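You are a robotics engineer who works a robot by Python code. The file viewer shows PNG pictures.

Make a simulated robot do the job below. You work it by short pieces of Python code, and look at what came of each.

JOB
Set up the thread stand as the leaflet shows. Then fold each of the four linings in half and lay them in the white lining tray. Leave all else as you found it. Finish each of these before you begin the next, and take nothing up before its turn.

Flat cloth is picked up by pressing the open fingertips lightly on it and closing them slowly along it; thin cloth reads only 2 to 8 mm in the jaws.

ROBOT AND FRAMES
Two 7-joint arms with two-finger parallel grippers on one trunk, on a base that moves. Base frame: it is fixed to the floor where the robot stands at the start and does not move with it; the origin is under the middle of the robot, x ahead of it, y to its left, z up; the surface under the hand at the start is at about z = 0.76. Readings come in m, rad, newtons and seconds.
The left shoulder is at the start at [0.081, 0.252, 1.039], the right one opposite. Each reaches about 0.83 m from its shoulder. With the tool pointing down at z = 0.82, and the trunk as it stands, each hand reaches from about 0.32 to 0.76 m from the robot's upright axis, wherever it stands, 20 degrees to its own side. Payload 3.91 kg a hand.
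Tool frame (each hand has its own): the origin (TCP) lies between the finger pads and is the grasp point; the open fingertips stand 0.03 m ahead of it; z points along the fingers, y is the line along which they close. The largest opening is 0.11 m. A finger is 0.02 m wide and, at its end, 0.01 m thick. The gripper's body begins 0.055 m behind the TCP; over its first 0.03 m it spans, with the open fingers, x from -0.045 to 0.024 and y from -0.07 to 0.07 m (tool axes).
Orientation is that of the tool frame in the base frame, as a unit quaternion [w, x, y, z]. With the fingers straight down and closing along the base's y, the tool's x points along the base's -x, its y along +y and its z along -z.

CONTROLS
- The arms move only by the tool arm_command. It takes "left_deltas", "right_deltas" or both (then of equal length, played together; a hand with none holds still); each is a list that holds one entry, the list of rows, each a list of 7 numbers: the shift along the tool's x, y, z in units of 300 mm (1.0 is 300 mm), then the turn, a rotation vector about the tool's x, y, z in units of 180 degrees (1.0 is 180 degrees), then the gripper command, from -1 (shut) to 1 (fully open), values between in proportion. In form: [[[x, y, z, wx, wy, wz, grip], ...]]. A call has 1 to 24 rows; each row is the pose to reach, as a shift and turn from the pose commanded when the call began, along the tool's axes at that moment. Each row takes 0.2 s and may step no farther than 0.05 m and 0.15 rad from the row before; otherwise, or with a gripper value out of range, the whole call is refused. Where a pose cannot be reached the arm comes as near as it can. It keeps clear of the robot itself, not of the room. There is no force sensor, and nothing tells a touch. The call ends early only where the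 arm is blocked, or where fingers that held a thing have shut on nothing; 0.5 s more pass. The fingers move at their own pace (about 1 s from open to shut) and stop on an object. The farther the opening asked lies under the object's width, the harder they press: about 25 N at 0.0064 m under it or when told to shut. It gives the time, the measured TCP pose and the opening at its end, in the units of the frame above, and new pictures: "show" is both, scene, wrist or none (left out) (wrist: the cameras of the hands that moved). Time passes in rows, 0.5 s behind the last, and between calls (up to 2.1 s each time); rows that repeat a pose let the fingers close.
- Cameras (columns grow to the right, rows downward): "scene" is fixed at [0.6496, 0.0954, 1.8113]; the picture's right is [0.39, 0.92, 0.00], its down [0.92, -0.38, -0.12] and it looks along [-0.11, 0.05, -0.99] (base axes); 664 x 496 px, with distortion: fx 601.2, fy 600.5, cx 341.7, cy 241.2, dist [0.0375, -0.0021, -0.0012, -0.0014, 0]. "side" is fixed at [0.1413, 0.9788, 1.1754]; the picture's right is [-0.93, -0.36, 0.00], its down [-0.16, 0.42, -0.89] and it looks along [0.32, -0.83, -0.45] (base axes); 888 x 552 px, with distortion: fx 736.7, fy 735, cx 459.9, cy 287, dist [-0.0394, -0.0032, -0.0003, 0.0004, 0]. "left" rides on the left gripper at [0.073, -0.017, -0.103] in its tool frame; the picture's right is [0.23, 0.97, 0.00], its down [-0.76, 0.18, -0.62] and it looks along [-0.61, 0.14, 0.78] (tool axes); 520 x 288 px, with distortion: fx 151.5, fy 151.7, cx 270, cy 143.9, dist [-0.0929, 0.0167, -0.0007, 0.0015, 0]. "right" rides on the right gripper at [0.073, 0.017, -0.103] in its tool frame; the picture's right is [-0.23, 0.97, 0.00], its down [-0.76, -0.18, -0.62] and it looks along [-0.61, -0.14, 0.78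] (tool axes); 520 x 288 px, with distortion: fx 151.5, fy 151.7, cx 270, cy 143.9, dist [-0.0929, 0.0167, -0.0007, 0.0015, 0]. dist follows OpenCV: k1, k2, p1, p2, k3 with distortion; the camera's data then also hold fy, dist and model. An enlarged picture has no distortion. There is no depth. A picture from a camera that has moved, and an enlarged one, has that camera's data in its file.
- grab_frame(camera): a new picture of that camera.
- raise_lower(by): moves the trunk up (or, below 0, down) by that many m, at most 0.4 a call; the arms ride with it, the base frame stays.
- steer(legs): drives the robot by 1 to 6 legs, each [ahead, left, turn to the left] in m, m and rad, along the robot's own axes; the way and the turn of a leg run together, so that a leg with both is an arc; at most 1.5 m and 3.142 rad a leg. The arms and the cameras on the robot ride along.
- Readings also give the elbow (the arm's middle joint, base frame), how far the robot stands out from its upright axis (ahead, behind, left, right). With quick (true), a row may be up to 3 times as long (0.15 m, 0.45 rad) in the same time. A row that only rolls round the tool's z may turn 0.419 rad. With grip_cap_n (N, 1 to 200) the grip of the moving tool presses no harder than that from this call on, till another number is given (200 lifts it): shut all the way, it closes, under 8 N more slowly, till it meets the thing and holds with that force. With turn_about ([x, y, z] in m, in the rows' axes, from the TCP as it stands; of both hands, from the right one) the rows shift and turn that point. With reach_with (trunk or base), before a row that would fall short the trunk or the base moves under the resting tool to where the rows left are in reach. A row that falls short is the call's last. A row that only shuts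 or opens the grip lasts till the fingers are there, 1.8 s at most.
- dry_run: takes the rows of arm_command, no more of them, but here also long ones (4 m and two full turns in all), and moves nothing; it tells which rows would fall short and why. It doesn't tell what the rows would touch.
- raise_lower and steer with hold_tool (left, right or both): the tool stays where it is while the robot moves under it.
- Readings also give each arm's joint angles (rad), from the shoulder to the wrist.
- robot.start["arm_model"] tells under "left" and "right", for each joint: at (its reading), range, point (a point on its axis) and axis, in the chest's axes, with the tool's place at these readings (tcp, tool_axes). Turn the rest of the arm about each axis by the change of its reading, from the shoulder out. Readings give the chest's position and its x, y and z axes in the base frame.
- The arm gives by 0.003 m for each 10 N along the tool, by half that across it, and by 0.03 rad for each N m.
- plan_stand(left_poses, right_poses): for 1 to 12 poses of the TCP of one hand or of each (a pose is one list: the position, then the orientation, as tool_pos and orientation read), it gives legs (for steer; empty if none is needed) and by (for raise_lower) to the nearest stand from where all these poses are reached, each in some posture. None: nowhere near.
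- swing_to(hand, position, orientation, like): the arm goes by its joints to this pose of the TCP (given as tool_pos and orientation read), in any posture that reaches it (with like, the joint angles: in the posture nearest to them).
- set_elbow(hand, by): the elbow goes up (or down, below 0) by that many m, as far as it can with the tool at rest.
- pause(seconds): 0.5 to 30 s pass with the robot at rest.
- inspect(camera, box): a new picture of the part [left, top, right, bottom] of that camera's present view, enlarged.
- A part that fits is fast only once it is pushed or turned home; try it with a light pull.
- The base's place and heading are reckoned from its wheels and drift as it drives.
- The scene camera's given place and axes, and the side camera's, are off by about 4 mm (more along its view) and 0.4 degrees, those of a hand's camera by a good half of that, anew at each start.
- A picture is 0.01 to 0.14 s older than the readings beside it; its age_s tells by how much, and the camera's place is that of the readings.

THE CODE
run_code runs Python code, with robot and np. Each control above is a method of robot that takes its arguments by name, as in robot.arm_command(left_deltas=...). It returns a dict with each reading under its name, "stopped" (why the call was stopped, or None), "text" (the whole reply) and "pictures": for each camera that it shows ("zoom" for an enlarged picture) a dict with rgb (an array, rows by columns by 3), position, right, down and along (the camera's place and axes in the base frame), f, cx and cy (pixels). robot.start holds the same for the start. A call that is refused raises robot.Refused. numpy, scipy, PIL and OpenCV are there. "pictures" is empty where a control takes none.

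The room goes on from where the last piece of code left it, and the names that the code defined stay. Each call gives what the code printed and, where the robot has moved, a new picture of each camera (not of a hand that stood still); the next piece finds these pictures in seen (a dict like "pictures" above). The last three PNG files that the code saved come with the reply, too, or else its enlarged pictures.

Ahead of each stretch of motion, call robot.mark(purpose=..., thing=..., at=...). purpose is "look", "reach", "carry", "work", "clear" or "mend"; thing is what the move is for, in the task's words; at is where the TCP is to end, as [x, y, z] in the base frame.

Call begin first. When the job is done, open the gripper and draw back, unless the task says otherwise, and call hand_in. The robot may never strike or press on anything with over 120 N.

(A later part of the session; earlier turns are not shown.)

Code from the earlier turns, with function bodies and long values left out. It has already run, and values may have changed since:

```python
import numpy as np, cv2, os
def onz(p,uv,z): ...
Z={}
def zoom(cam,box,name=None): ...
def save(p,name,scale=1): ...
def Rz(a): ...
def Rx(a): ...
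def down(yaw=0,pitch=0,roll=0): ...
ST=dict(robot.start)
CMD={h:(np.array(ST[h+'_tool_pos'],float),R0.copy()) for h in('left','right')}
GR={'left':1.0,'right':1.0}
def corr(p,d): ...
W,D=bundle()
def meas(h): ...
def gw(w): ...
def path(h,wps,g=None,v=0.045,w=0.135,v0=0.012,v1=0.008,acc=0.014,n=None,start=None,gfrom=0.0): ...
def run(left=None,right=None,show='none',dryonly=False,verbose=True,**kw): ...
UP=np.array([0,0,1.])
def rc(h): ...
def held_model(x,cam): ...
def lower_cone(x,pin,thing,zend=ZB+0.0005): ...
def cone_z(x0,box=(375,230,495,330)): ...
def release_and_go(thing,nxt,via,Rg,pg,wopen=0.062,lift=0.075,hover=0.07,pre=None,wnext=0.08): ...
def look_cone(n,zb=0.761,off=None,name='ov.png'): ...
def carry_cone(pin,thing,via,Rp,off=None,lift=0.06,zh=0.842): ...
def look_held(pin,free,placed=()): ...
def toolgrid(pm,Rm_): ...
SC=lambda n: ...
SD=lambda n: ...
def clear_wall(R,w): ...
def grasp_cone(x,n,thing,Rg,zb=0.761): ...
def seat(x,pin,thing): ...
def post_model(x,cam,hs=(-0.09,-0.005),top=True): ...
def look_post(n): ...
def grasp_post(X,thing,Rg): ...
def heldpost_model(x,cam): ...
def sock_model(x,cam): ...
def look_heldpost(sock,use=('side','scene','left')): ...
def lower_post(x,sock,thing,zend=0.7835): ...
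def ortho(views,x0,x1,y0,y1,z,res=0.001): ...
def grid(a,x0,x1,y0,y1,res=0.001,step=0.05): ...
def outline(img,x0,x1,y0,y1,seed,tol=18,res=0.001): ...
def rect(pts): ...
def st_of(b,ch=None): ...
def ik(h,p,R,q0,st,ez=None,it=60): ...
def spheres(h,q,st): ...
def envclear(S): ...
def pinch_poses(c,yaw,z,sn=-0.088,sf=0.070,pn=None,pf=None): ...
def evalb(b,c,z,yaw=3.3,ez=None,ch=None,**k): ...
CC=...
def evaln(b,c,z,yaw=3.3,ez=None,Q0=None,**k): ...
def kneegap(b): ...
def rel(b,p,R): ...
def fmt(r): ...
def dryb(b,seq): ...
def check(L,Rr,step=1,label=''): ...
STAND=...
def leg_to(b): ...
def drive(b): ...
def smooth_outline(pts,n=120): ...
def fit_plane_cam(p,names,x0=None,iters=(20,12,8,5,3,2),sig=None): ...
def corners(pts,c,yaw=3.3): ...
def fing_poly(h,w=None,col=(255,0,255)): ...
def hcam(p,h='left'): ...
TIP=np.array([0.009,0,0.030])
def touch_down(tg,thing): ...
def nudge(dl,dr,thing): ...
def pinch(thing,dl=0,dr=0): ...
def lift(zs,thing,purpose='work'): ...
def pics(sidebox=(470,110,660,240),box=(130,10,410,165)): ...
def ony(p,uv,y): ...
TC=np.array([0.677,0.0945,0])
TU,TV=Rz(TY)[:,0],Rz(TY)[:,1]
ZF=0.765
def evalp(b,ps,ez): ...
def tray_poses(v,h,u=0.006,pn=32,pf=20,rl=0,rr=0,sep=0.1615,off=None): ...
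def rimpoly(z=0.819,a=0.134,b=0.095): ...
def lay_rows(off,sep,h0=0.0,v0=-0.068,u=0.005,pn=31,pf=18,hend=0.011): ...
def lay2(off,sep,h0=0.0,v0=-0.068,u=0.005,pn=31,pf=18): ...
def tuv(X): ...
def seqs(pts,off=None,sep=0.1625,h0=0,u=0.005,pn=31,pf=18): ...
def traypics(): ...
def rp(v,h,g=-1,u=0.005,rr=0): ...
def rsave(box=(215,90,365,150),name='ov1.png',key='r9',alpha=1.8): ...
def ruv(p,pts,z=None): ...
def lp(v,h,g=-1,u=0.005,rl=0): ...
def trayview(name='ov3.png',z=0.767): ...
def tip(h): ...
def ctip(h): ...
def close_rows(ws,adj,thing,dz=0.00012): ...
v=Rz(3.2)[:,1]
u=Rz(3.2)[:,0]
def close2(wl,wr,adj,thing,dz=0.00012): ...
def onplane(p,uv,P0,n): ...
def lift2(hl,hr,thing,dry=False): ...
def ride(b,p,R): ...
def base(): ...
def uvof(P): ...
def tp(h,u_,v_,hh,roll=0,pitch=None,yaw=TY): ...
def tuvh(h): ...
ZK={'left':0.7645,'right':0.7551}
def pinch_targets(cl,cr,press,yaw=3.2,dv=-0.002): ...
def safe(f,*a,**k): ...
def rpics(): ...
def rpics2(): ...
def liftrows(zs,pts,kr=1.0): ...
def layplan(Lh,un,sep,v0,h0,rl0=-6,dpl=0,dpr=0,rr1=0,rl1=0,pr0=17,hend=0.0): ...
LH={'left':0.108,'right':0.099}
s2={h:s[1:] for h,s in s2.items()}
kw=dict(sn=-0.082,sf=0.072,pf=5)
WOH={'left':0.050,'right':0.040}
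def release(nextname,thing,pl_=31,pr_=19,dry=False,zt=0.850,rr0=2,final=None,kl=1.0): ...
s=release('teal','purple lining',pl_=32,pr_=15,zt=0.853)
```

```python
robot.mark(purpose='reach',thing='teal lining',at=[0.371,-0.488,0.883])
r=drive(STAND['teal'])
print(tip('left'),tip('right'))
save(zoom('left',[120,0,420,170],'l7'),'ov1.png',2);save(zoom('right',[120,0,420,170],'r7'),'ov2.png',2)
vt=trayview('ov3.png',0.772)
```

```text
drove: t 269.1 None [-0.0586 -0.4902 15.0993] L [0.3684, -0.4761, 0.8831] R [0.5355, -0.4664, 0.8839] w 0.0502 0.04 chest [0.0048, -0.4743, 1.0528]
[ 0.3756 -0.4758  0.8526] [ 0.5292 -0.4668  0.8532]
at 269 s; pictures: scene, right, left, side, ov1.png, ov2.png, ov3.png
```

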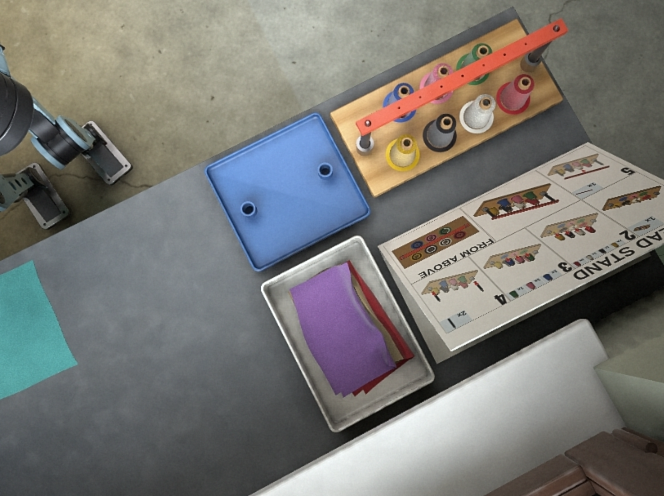

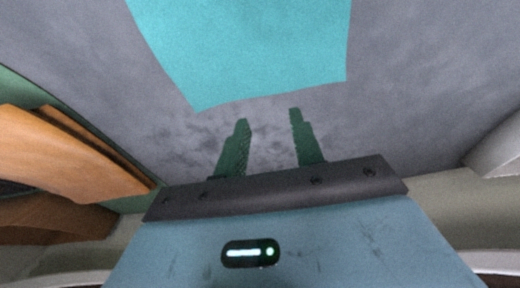

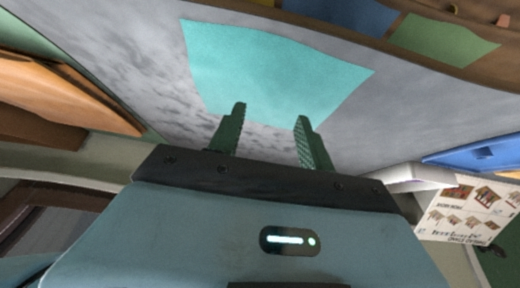

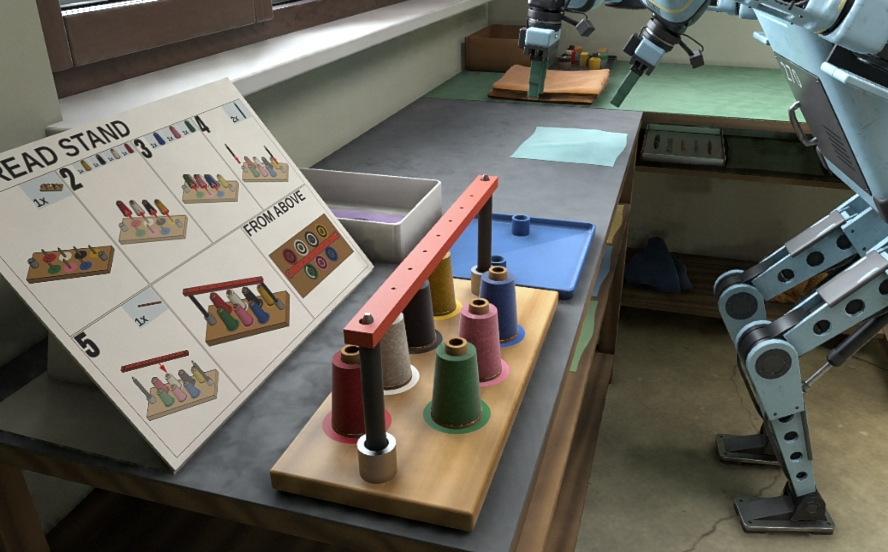

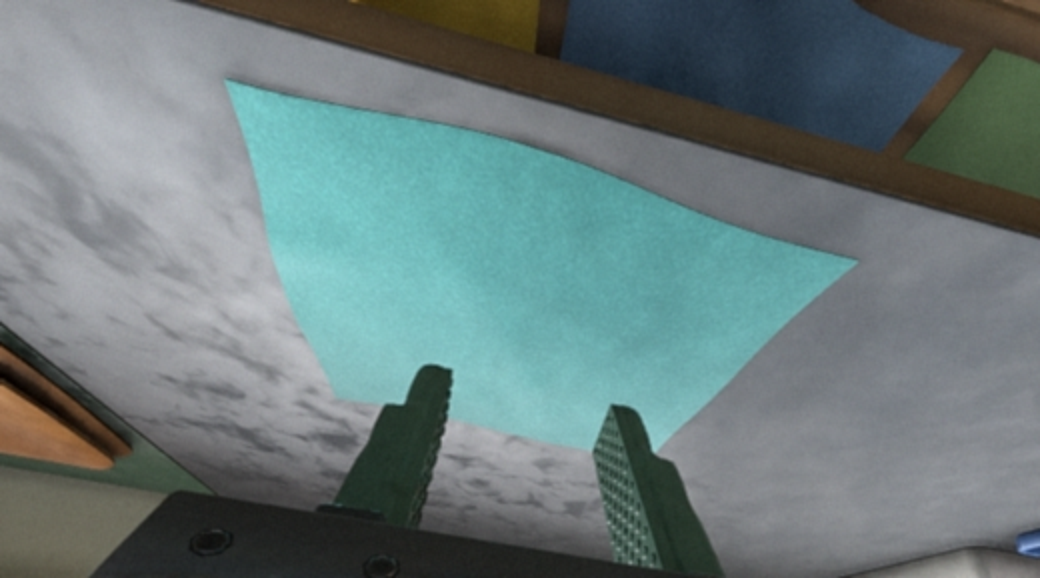

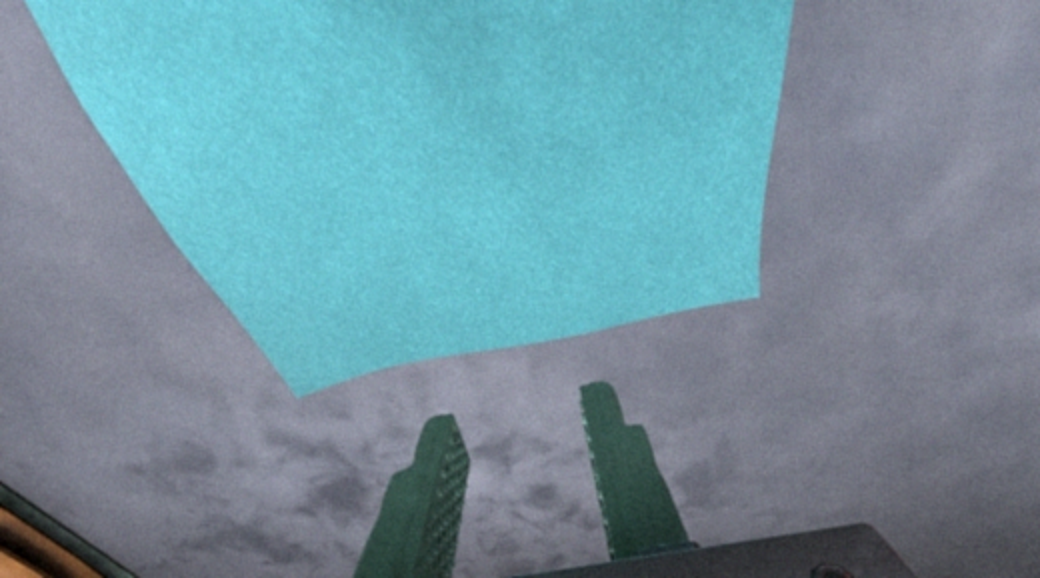

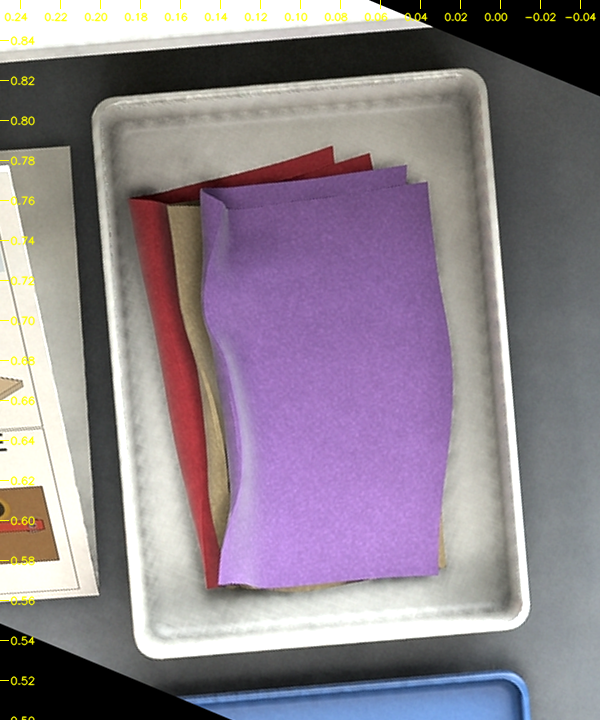

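```python
pl=hcam(Z['l7'],'left');pr=hcam(Z['r7'],'right')
for dz in(0,0.002,-0.002):
    cl=onz(pl,np.array([(225,79),(858,262)])/2,ZK['left']+dz);cr=onz(pr,np.array([(297,398),(759,297)])/2,ZK['right']+dz)
    print(dz,np.linalg.norm(cl[0]-cl[1]),np.linalg.norm(cr[0]-cr[1]))
cl=onz(pl,np.array([(225,79),(858,262)])/2,ZK['left']);cr=onz(pr,np.array([(297,398),(759,297)])/2,ZK['right'])
yw=[np.degrees(np.arctan2(-(c[1]-c[0])[0],(c[1]-c[0])[1])) for c in(cl,cr)];print(cl,cr,yw)
el=onz(pl,np.array([(400,116),(480,131),(560,156),(620,178),(700,212)])/2,ZK['left']);er=onz(pr,np.array([(400,365),(470,353),(520,345),(570,336),(650,318)])/2,ZK['right'])
print(np.round(np.c_[(el-cl.mean(0))@u,(el-cl.mean(0))@v]*1000,1).tolist());print(np.round(np.c_[(er-cr.mean(0))@u,(er-cr.mean(0))@v]*1000,1).tolist())
```

```text
0 0.24569571616434913 0.2493377868945811
0.002 0.2428741150171578 0.24711182555853023
-0.002 0.24851731731154045 0.25156374823063204
[[ 0.3717 -0.5961  0.7645]
 [ 0.3588 -0.3507  0.7645]] [[ 0.5656 -0.5981  0.7551]
 [ 0.5533 -0.349   0.7551]] [np.float64(3.0067939510284463), np.float64(2.8449292377140893)]
[[-4.6, -63.9], [-7.2, -36.0], [-6.7, -6.7], [-5.2, 16.7], [-1.4, 51.1]]
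[[-6.2, -60.2], [-4.1, -21.7], [-2.3, 5.0], [-1.0, 31.2], [-1.0, 72.0]]
at 269 s; pictures: none, as the robot has not moved
```

```python
tg={}
for h,m,s_,pt,ro,z,dv in(('left',cl.mean(0),0.013,30,0.6,0.764-0.003,-0.0005),('right',cr.mean(0),-0.029,5,0.0,0.756-0.003,0.0005)):
    R=Rx(ro)@down(2.95,pt);c=m+u*s_+v*dv;c[2]=z;tg[h]=(c-R@TIP,R)
check([(*tg['left'],0)],[(*tg['right'],0)])
r=touch_down(tg,'teal lining');print(tip('left'),tip('right'))
def tealpics():
    save(zoom('left',[130,10,410,165],'l8'),'ov1.png',2);save(zoom('right',[130,10,410,165],'r8'),'ov2.png',2)
    save(zoom('side',[495,95,645,185],'sd_f'),'ov3.png')
tealpics()
```

```text
{'-err': (-0.0, 0), 'bar': (0.411, 0), 'sill': (0.269, 0), 'leaf': (0.526, 0), 'arms': (0.05, 0)} end q {'left': array([ 2.37, -0.12, -2.  ,  1.91,  1.09, -1.24,  1.98]), 'right': array([ 2.  ,  0.5 , -1.55,  1.55, -1.79,  1.49, -1.87])} elbows [array([ 0.284, -0.208,  1.1  ]), array([ 0.414, -0.764,  0.995])]
dry 5 rows: every row is in reach
left t 270.3 rows 5 pos [ 0.3713 -0.4745  0.7941] err mm [ 0.2 -0.7  2.6] rot err deg [-0.01 -0.14  0.17] w 0.0502 q [2.37, -0.117, -1.986, 1.915, 1.094, -1.257, 1.974] elbow [0.2841, -0.206, 1.0988]
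right t 270.3 rows 5 pos [ 0.5367 -0.4738  0.7874] err mm [-0.1  0.5  3.7] rot err deg [-0.12 -0.16 -0.09] w 0.04 q [2.004, 0.501, -1.545, 1.55, -1.789, 1.497, -1.873] elbow [0.414, -0.7629, 0.995]
[ 0.3786 -0.4738  0.7636] [ 0.5304 -0.4742  0.7567]
at 270 s; pictures: scene, right, left, side, ov1.png, ov2.png, ov3.png
```

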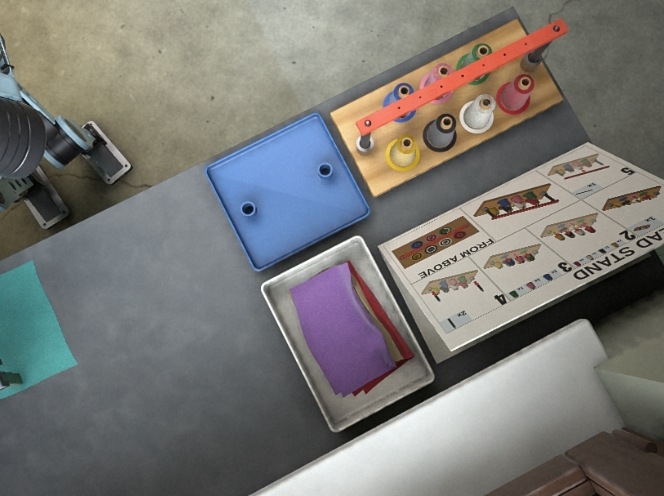

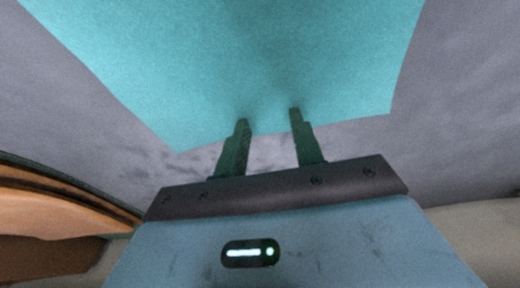

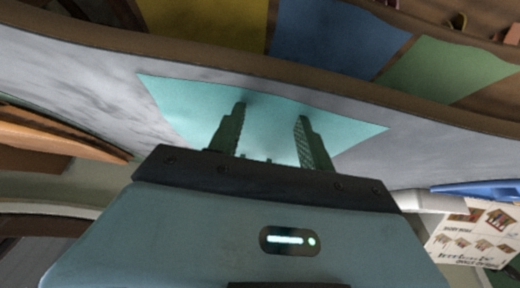

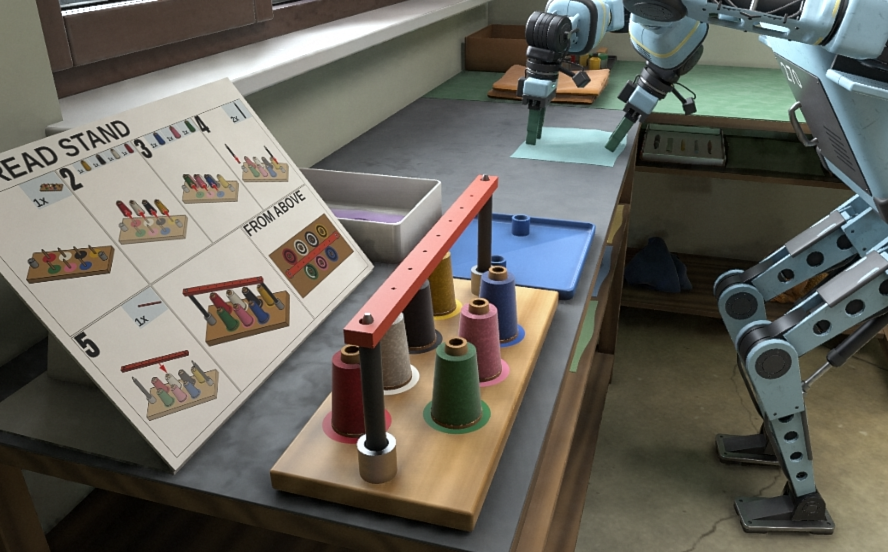

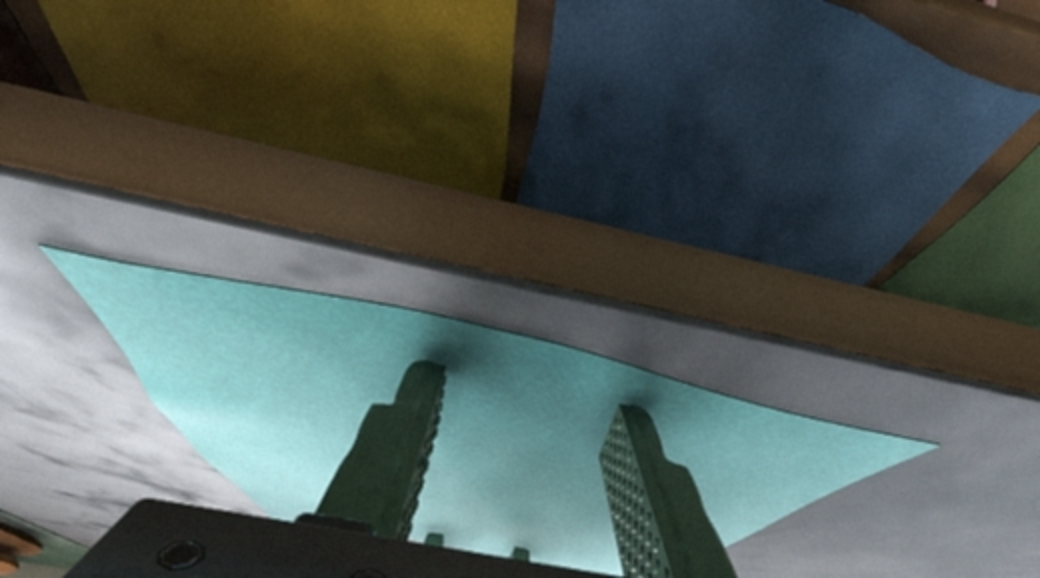

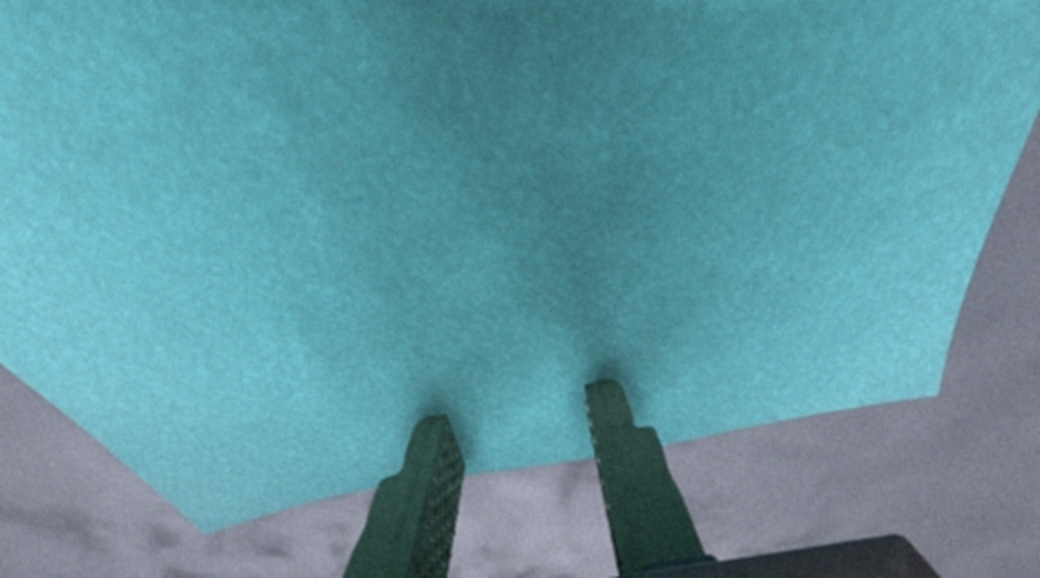

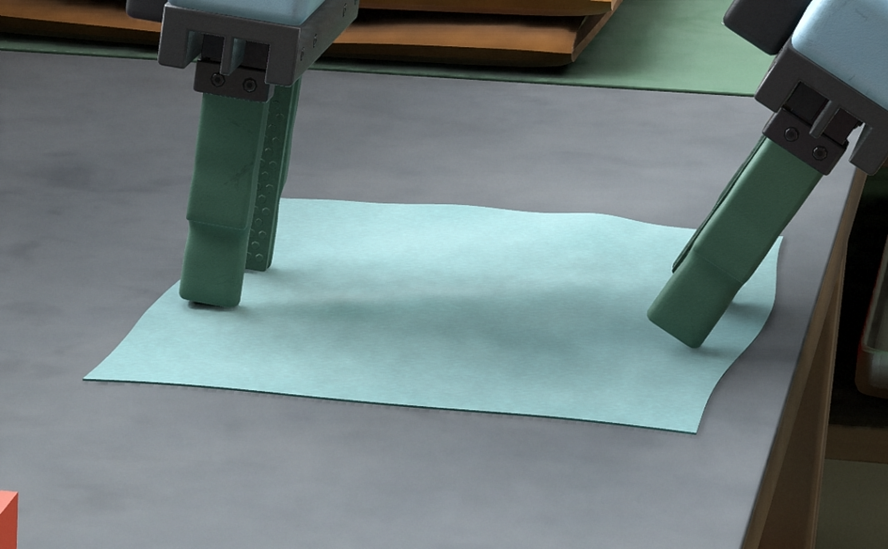

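```python
def halves(a,b):
    pl=hcam(Z['l8'],'left');pr=hcam(Z['r8'],'right');o=[]
    for p,c,h in((pl,a,'left'),(pr,b,'right')):
        t=tip(h);P=onz(p,np.array(c)/2,ZC[h]);o.append(np.round(np.c_[(P-t)@u,(P-t)@v]*1000,1));print(h,o[-1].tolist())
    return o
ZC={'left':0.7636,'right':0.7567}
o=halves([(39,244),(940,446)],[(205,535),(939,395)])
if abs(o[0][:,1].sum())<8 and abs(o[1][:,1].sum())<8:
    r=safe(close2,[0.045,0.039,0.033,0.027,0.022],[0.040,0.040,0.035,0.029,0.023],{'left':((0,0,-0.0004),0.1),'right':((0,0,0.0006),0)},'teal lining')
    print(tip('left'),tip('right'));tealpics()
```

```text
left [[-15.4, -120.7], [-12.3, 125.1]]
right [[27.9, -124.9], [28.6, 123.0]]
left t 271.9 rows 5 pos [ 0.3712 -0.4741  0.794 ] err mm [ 0.1 -0.2  2.9] rot err deg [ 0.29 -0.35  0.04] w 0.0206 q [2.37, -0.119, -1.986, 1.915, 1.091, -1.262, 1.974] elbow [0.284, -0.2072, 1.0989]
right t 271.9 rows 5 pos [ 0.5369 -0.4739  0.7874] err mm [0.1 0.4 3.1] rot err deg [-0.13  0.07 -0.09] w 0.0215 q [2.004, 0.501, -1.543, 1.546, -1.785, 1.499, -1.874] elbow [0.414, -0.7629, 0.995]
[ 0.3786 -0.4732  0.7636] [ 0.5305 -0.4743  0.7567]
at 272 s; pictures: scene, right, left, side, ov1.png, ov2.png, ov3.png
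```

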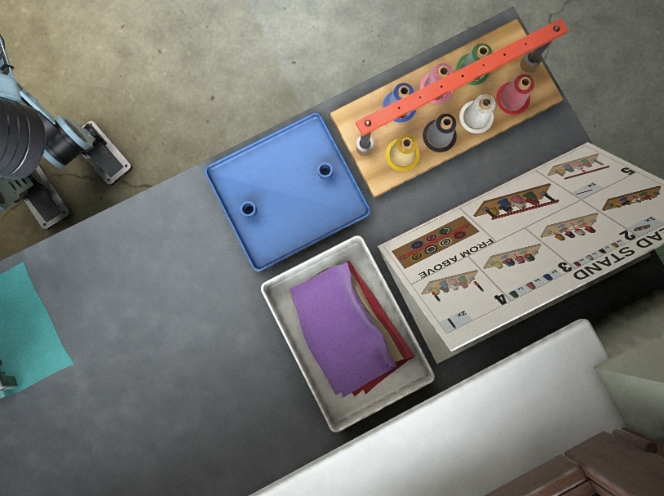

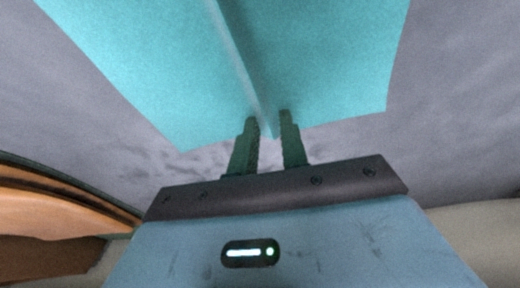

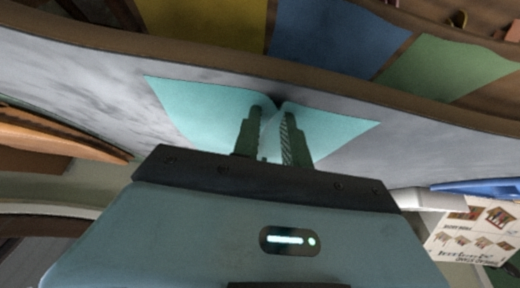

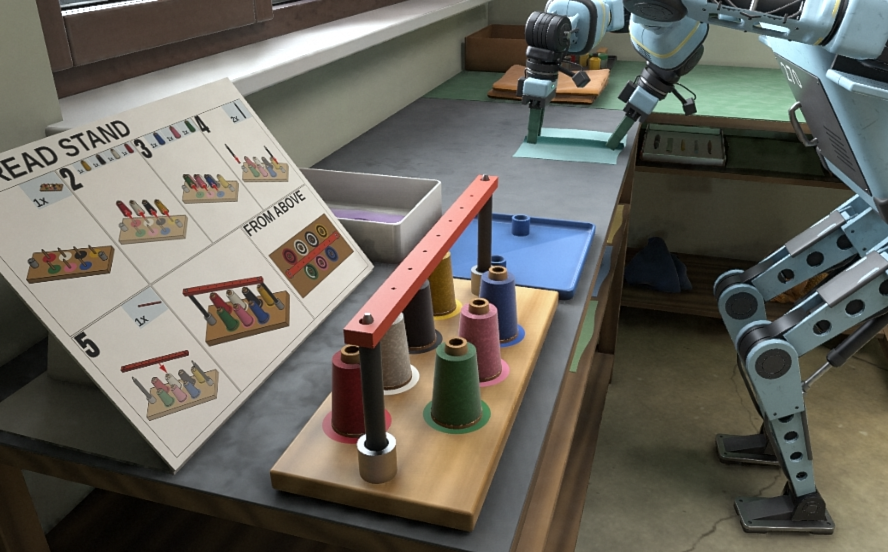

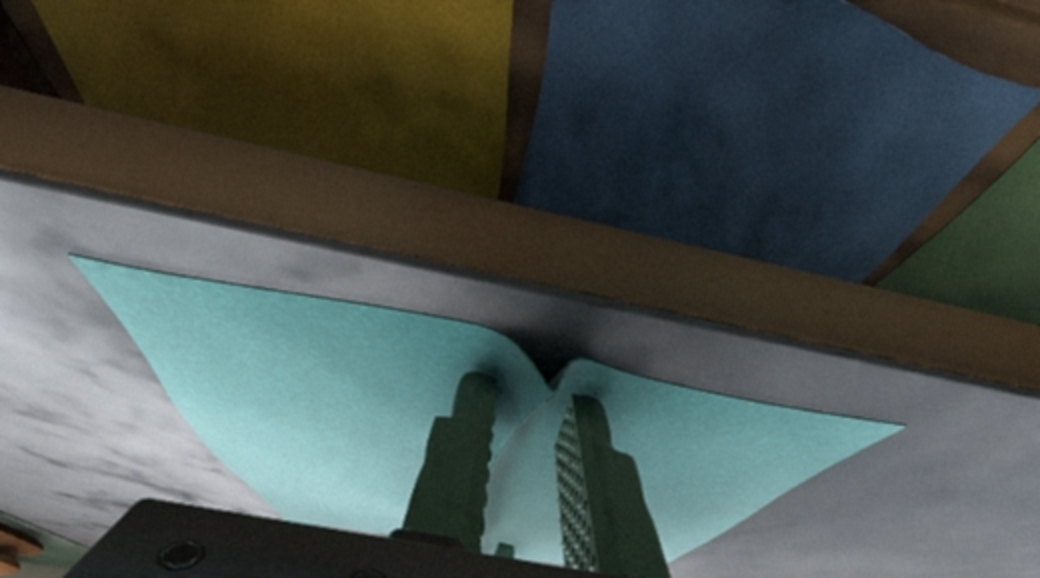

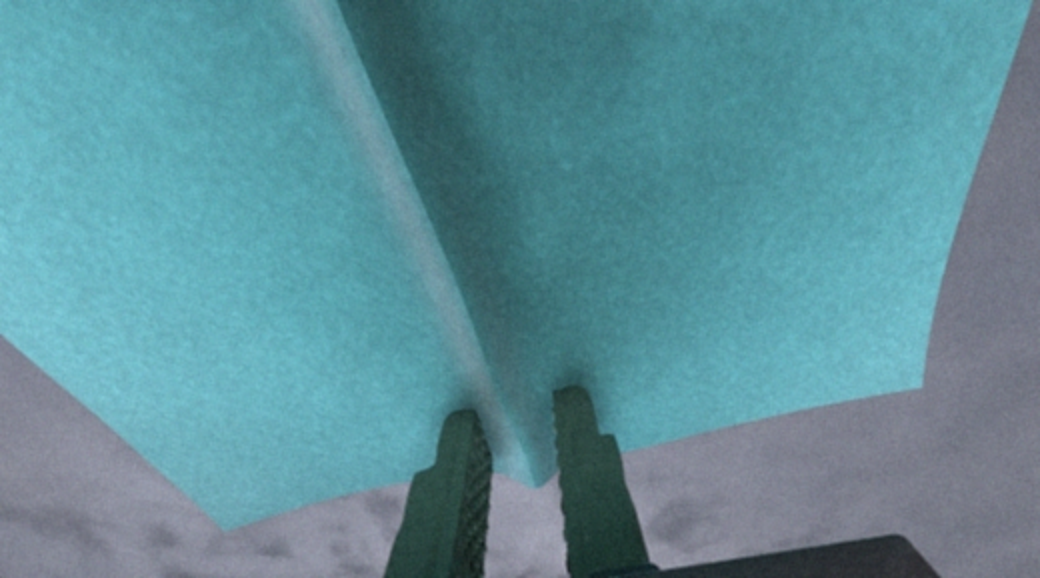

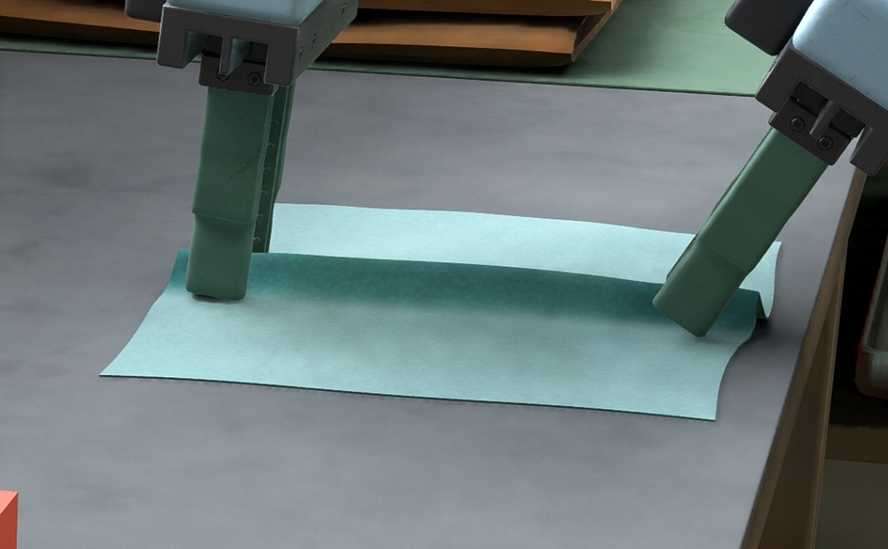

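```python
o=halves([(69,254),(906,426)],[(226,531),(922,387)])
s={}
for h in('left','right'):
    t0=ctip(h);R1=CMD[h][1]
    s[h]=[(t0+UP*dz-R1@TIP,R1,(gw(w) if w else -1)) for dz,w in[(0.0002,0.016),(0.0006,0.010),(0.0012,0),(0.0020,0)]]
robot.mark(purpose='work',thing='teal lining',at=list(s['left'][-1][0]))
safe(run,s['left'],s['right']);print(tip('left'),tip('right'),ST['left_width'],ST['right_width']);tealpics()
```

```text
left [[-15.6, -113.9], [-17.1, 108.1]]
right [[27.8, -116.2], [24.4, 117.1]]
left t 278.1 rows 4 pos [ 0.3709 -0.4747  0.7941] err mm [-0.2 -0.8  1. ] rot err deg [-0.13 -0.37  0.28] w 0.0023 q [2.368, -0.117, -1.984, 1.918, 1.089, -1.262, 1.981] elbow [0.2842, -0.207, 1.0982]
right t 278.1 rows 4 pos [ 0.5367 -0.4738  0.7875] err mm [-0.1  0.5  1.2] rot err deg [-0.24 -0.16 -0.09] w 0.0023 q [2.004, 0.501, -1.545, 1.552, -1.789, 1.499, -1.871] elbow [0.414, -0.7629, 0.995]
[ 0.3783 -0.474   0.7637] [ 0.5304 -0.4742  0.7568] 0.0023 0.0023
at 278 s; pictures: scene, right, left, side, ov1.png, ov2.png, ov3.png
```

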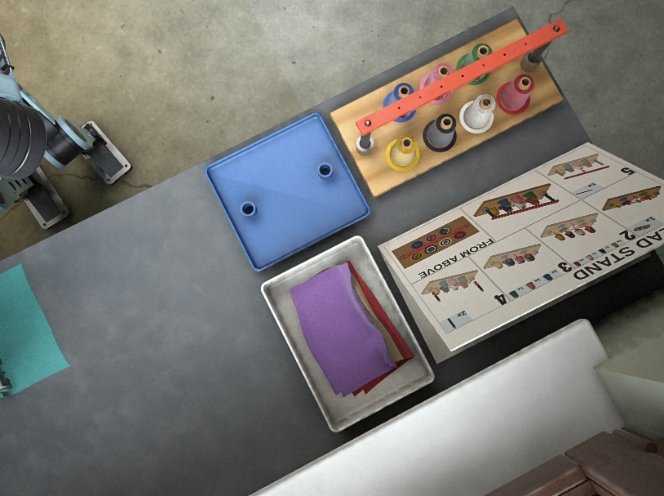

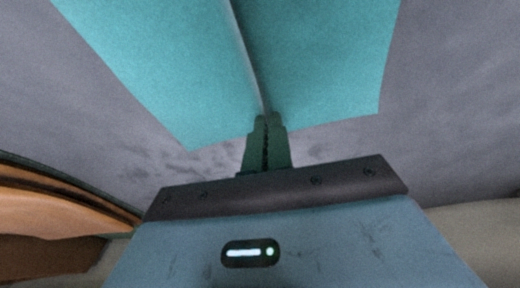

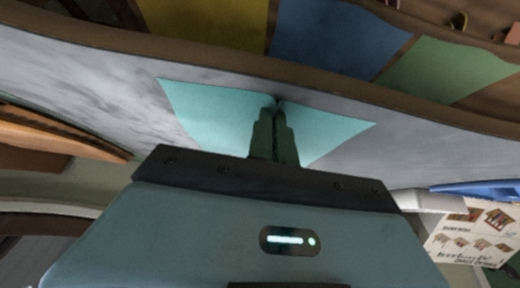

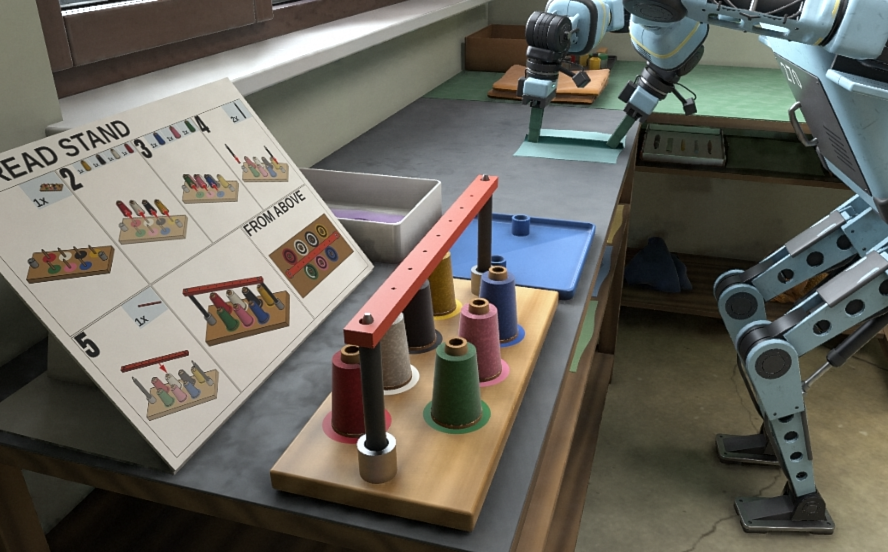

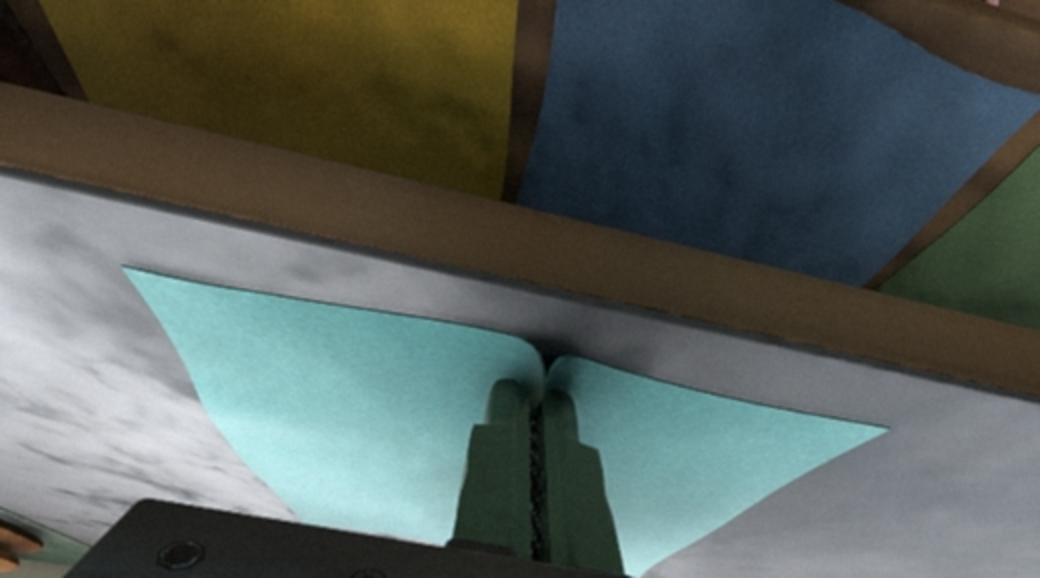

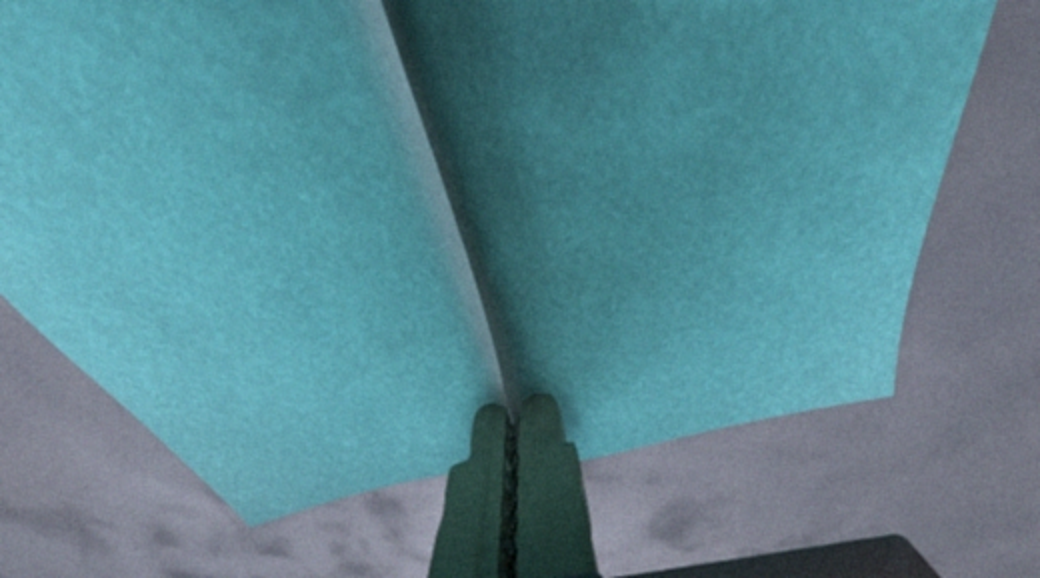

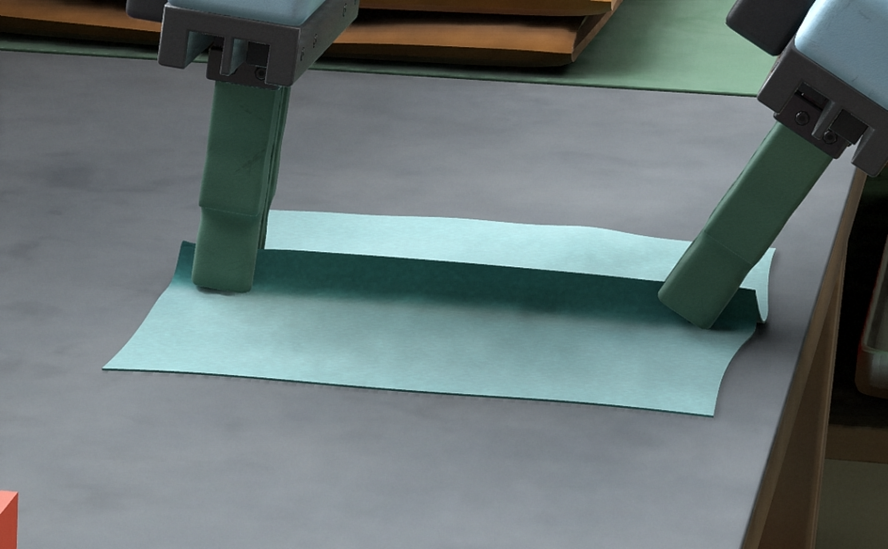

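```python
o=halves([(121,265),(890,429)],[(250,526),(893,396)])
BT=(0.011,0.018,15.5)
sep=float(np.linalg.norm((tip('right')-tip('left'))[:2]+np.array([0.002,0.009])))-0.0005;print(sep)
s={};n=None
for h,uu,p0,p1,hh in(('right',-0.089+sep,5,16,0.182),('left',-0.089,30,30,0.181)):
    t0=tip(h);ro=0.6 if h=='left' else 0
    P=rel(BT,*tp(h,uu,-0.060,hh,0,p1))
    def at(z,f,pt): 
        R=Rx(ro*(1-f))@down(2.95+f*1.1,pt);e=P[0]+P[1]@TIP;return (t0+UP*z+(e-t0)*[1,1,0]*f-R@TIP,R)
    wps=[at(0.05,0,p0+(p1-p0)*0.15),at(0.115,0.02,p0+(p1-p0)*0.45),at(0.165,0.35,p0+(p1-p0)*0.75),P]
    s[h]=path(h,wps,v=0.032,acc=0.008,v0=0.005,v1=0.006,n=n,start=(meas(h)[0],CMD[h][1]));n=len(s[h])
print([round(float(np.linalg.norm((a[0]+a[1]@TIP)-(b[0]+b[1]@TIP))),4) for a,b in zip(s['left'],s['right'])])
print([np.round(a[0]+a[1]@TIP,3).tolist() for a in s['left']])
check(s['left'],s['right']);t_=run(s['left'],s['right'],dryonly=True)
```

```text
left [[-13.9, -103.9], [-15.3, 104.7]]
right [[28.1, -106.5], [25.7, 109.8]]
0.15390525868175747
[0.1523, 0.1522, 0.1523, 0.1526, 0.1524, 0.1515, 0.1516, 0.1519, 0.1522, 0.1523, 0.1523, 0.1523]
[[0.378, -0.474, 0.772], [0.378, -0.474, 0.788], [0.378, -0.474, 0.812], [0.379, -0.474, 0.842], [0.381, -0.474, 0.873], [0.393, -0.475, 0.901], [0.416, -0.475, 0.921], [0.444, -0.477, 0.934], [0.473, -0.478, 0.943], [0.497, -0.479, 0.947], [0.514, -0.479, 0.949], [0.524, -0.48, 0.949]]
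 {'-err': (-0.0, 0), 'bar': (0.41, 0), 'sill': (0.161, 11), 'leaf': (0.527, 0), 'arms': (0.02, 11)} end q {'left': array([ 2.54, -0.14, -1.72,  1.31,  1.48, -1.32,  1.29]), 'right': array([ 2.3 ,  0.31, -1.45,  0.95, -1.76,  1.59, -2.33])} elbows [array([ 0.268, -0.22 ,  1.158]), array([ 0.416, -0.7  ,  1.091])]
dry 12 rows: every row is in reach
at 278 s; pictures: scene, side
```

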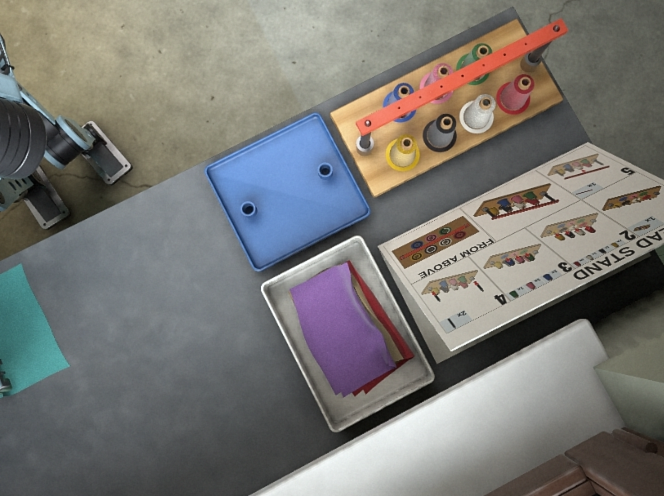

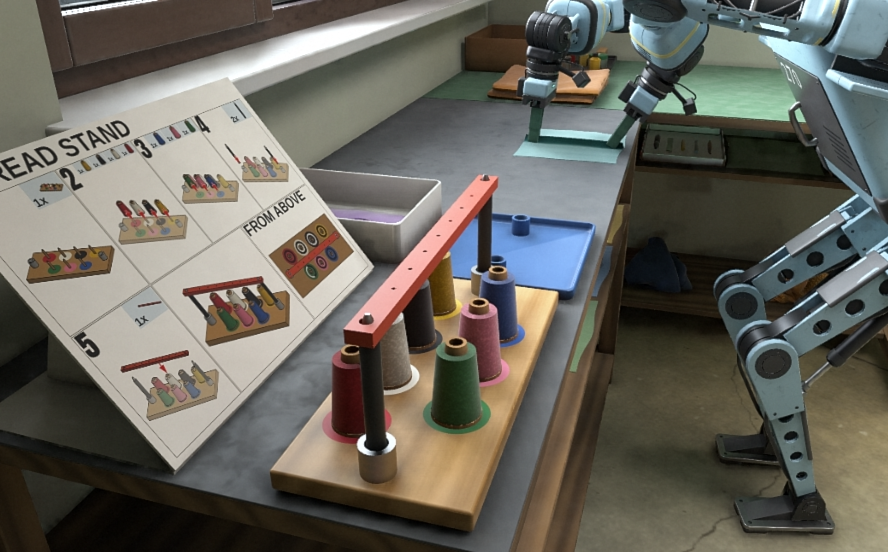

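```python
robot.mark(purpose='work',thing='teal lining',at=list(s['left'][-1][0]))
safe(run,s['left'],s['right']);GR['left']=GR['right']=-1;print(tip('left'),tip('right'))
pics((430,15,610,150),(150,20,390,170))
```

```text
left t 281.0 rows 12 pos [ 0.5167 -0.4806  0.9792] err mm [-0.2 -0.4 -0.3] rot err deg [-0.21  0.06  0.24] w 0.0023 q [2.529, -0.136, -1.714, 1.311, 1.478, -1.321, 1.3] elbow [0.2691, -0.22, 1.1569]
right t 281.0 rows 12 pos [ 0.6766 -0.478   0.9732] err mm [-0.  -0.2 -0.1] rot err deg [-0.23  0.23 -0.08] w 0.0023 q [2.293, 0.305, -1.445, 0.939, -1.766, 1.599, -2.33] elbow [0.4172, -0.6989, 1.0911]
[ 0.5239 -0.4802  0.9487] [ 0.6761 -0.4782  0.9419]
at 281 s; pictures: scene, right, left, side, ov1.png, ov2.png, ov3.png
```

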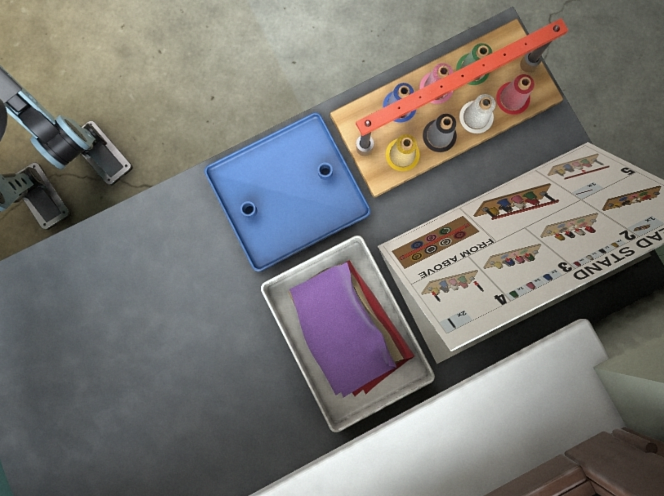

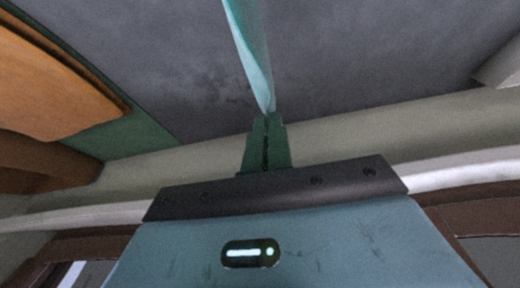

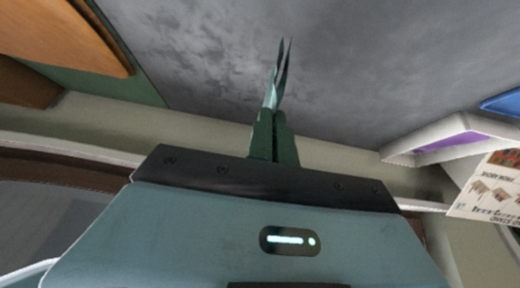

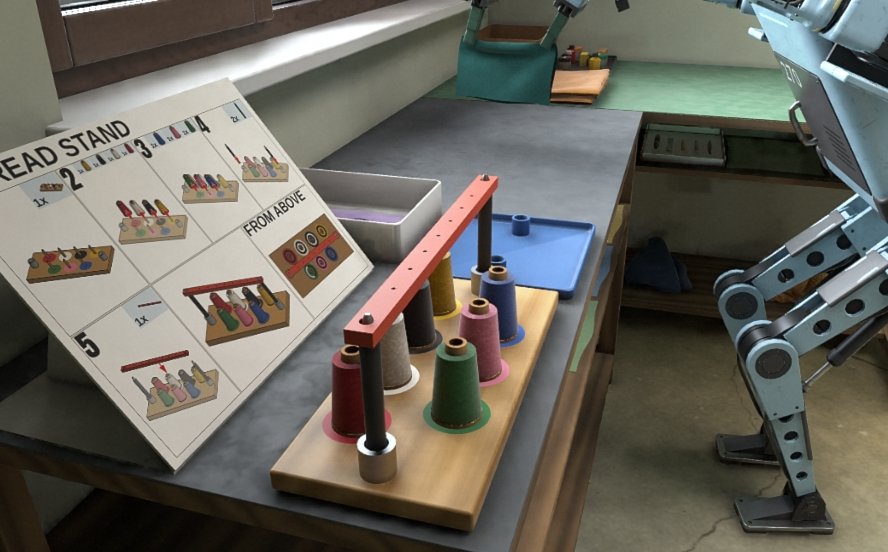

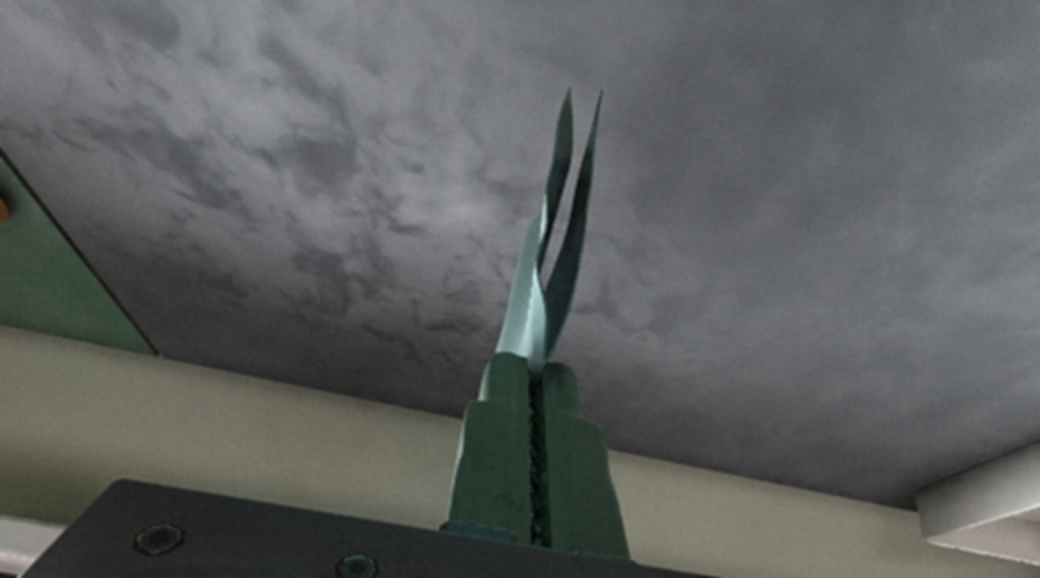

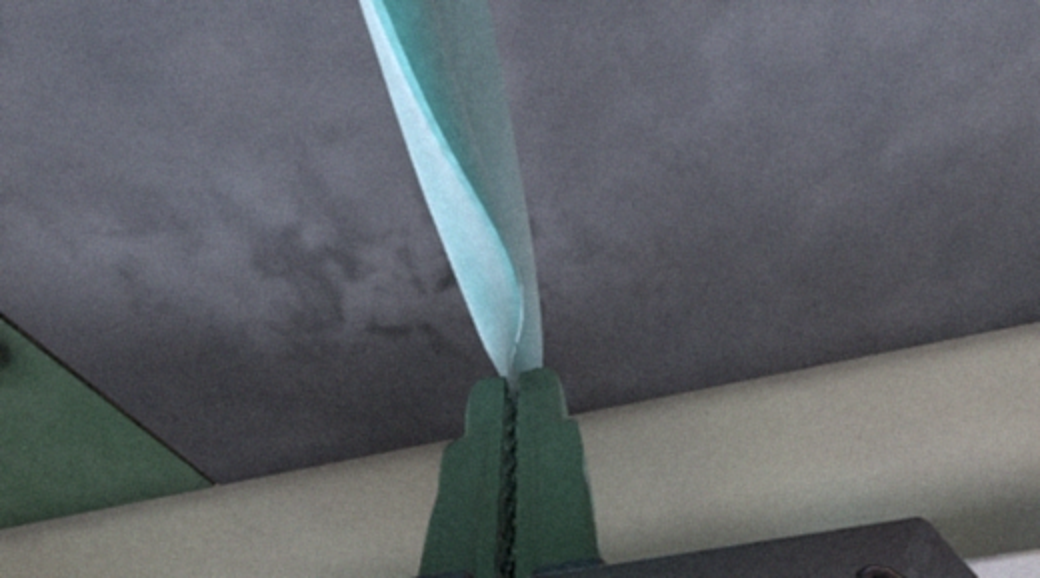

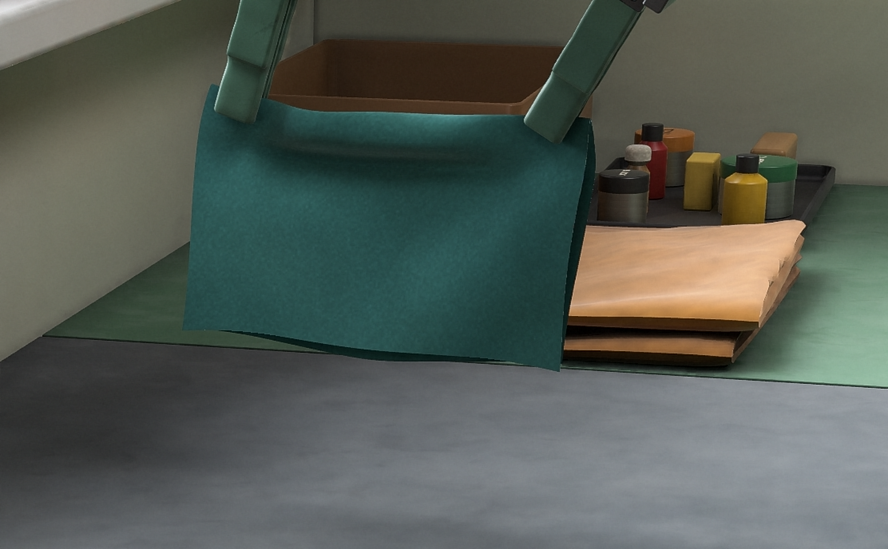

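```python
sd=corr(Z['sd_f'],D['side'])
P=onplane(sd,np.array([(558,143),(559,371),(251,123),(184,329),(400,362),(212,85)],float),np.array([0.524,-0.486,0.9]),Rz(4)[:,1]);print(np.round(P,4))
if P[:,2].min()>0.827:
    robot.mark(purpose='carry',thing='teal lining',at=[0.587,0.035,0.979])
    r=drive(BT);print(tuvh('left'),tuvh('right'));traypics()
```

```text
[[ 0.5206 -0.4862  0.9449]
 [ 0.5144 -0.4867  0.8343]
 [ 0.6765 -0.4753  0.948 ]
 [ 0.7123 -0.4728  0.8435]
 [ 0.5966 -0.4809  0.8337]
 [ 0.6969 -0.4739  0.9654]]
drove: t 287.0 None [ 0.012   0.0092 15.3913] L [0.5884, 0.0206, 0.9796] R [0.7486, 0.0236, 0.9735] w 0.0023 0.0023 chest [0.0765, 0.0239, 1.0511]
[-0.0879 -0.0718  0.1811] [ 0.0663 -0.0724  0.1822]
at 288 s; pictures: scene, right, left, side, ov1.png, ov2.png, ov3.png
```

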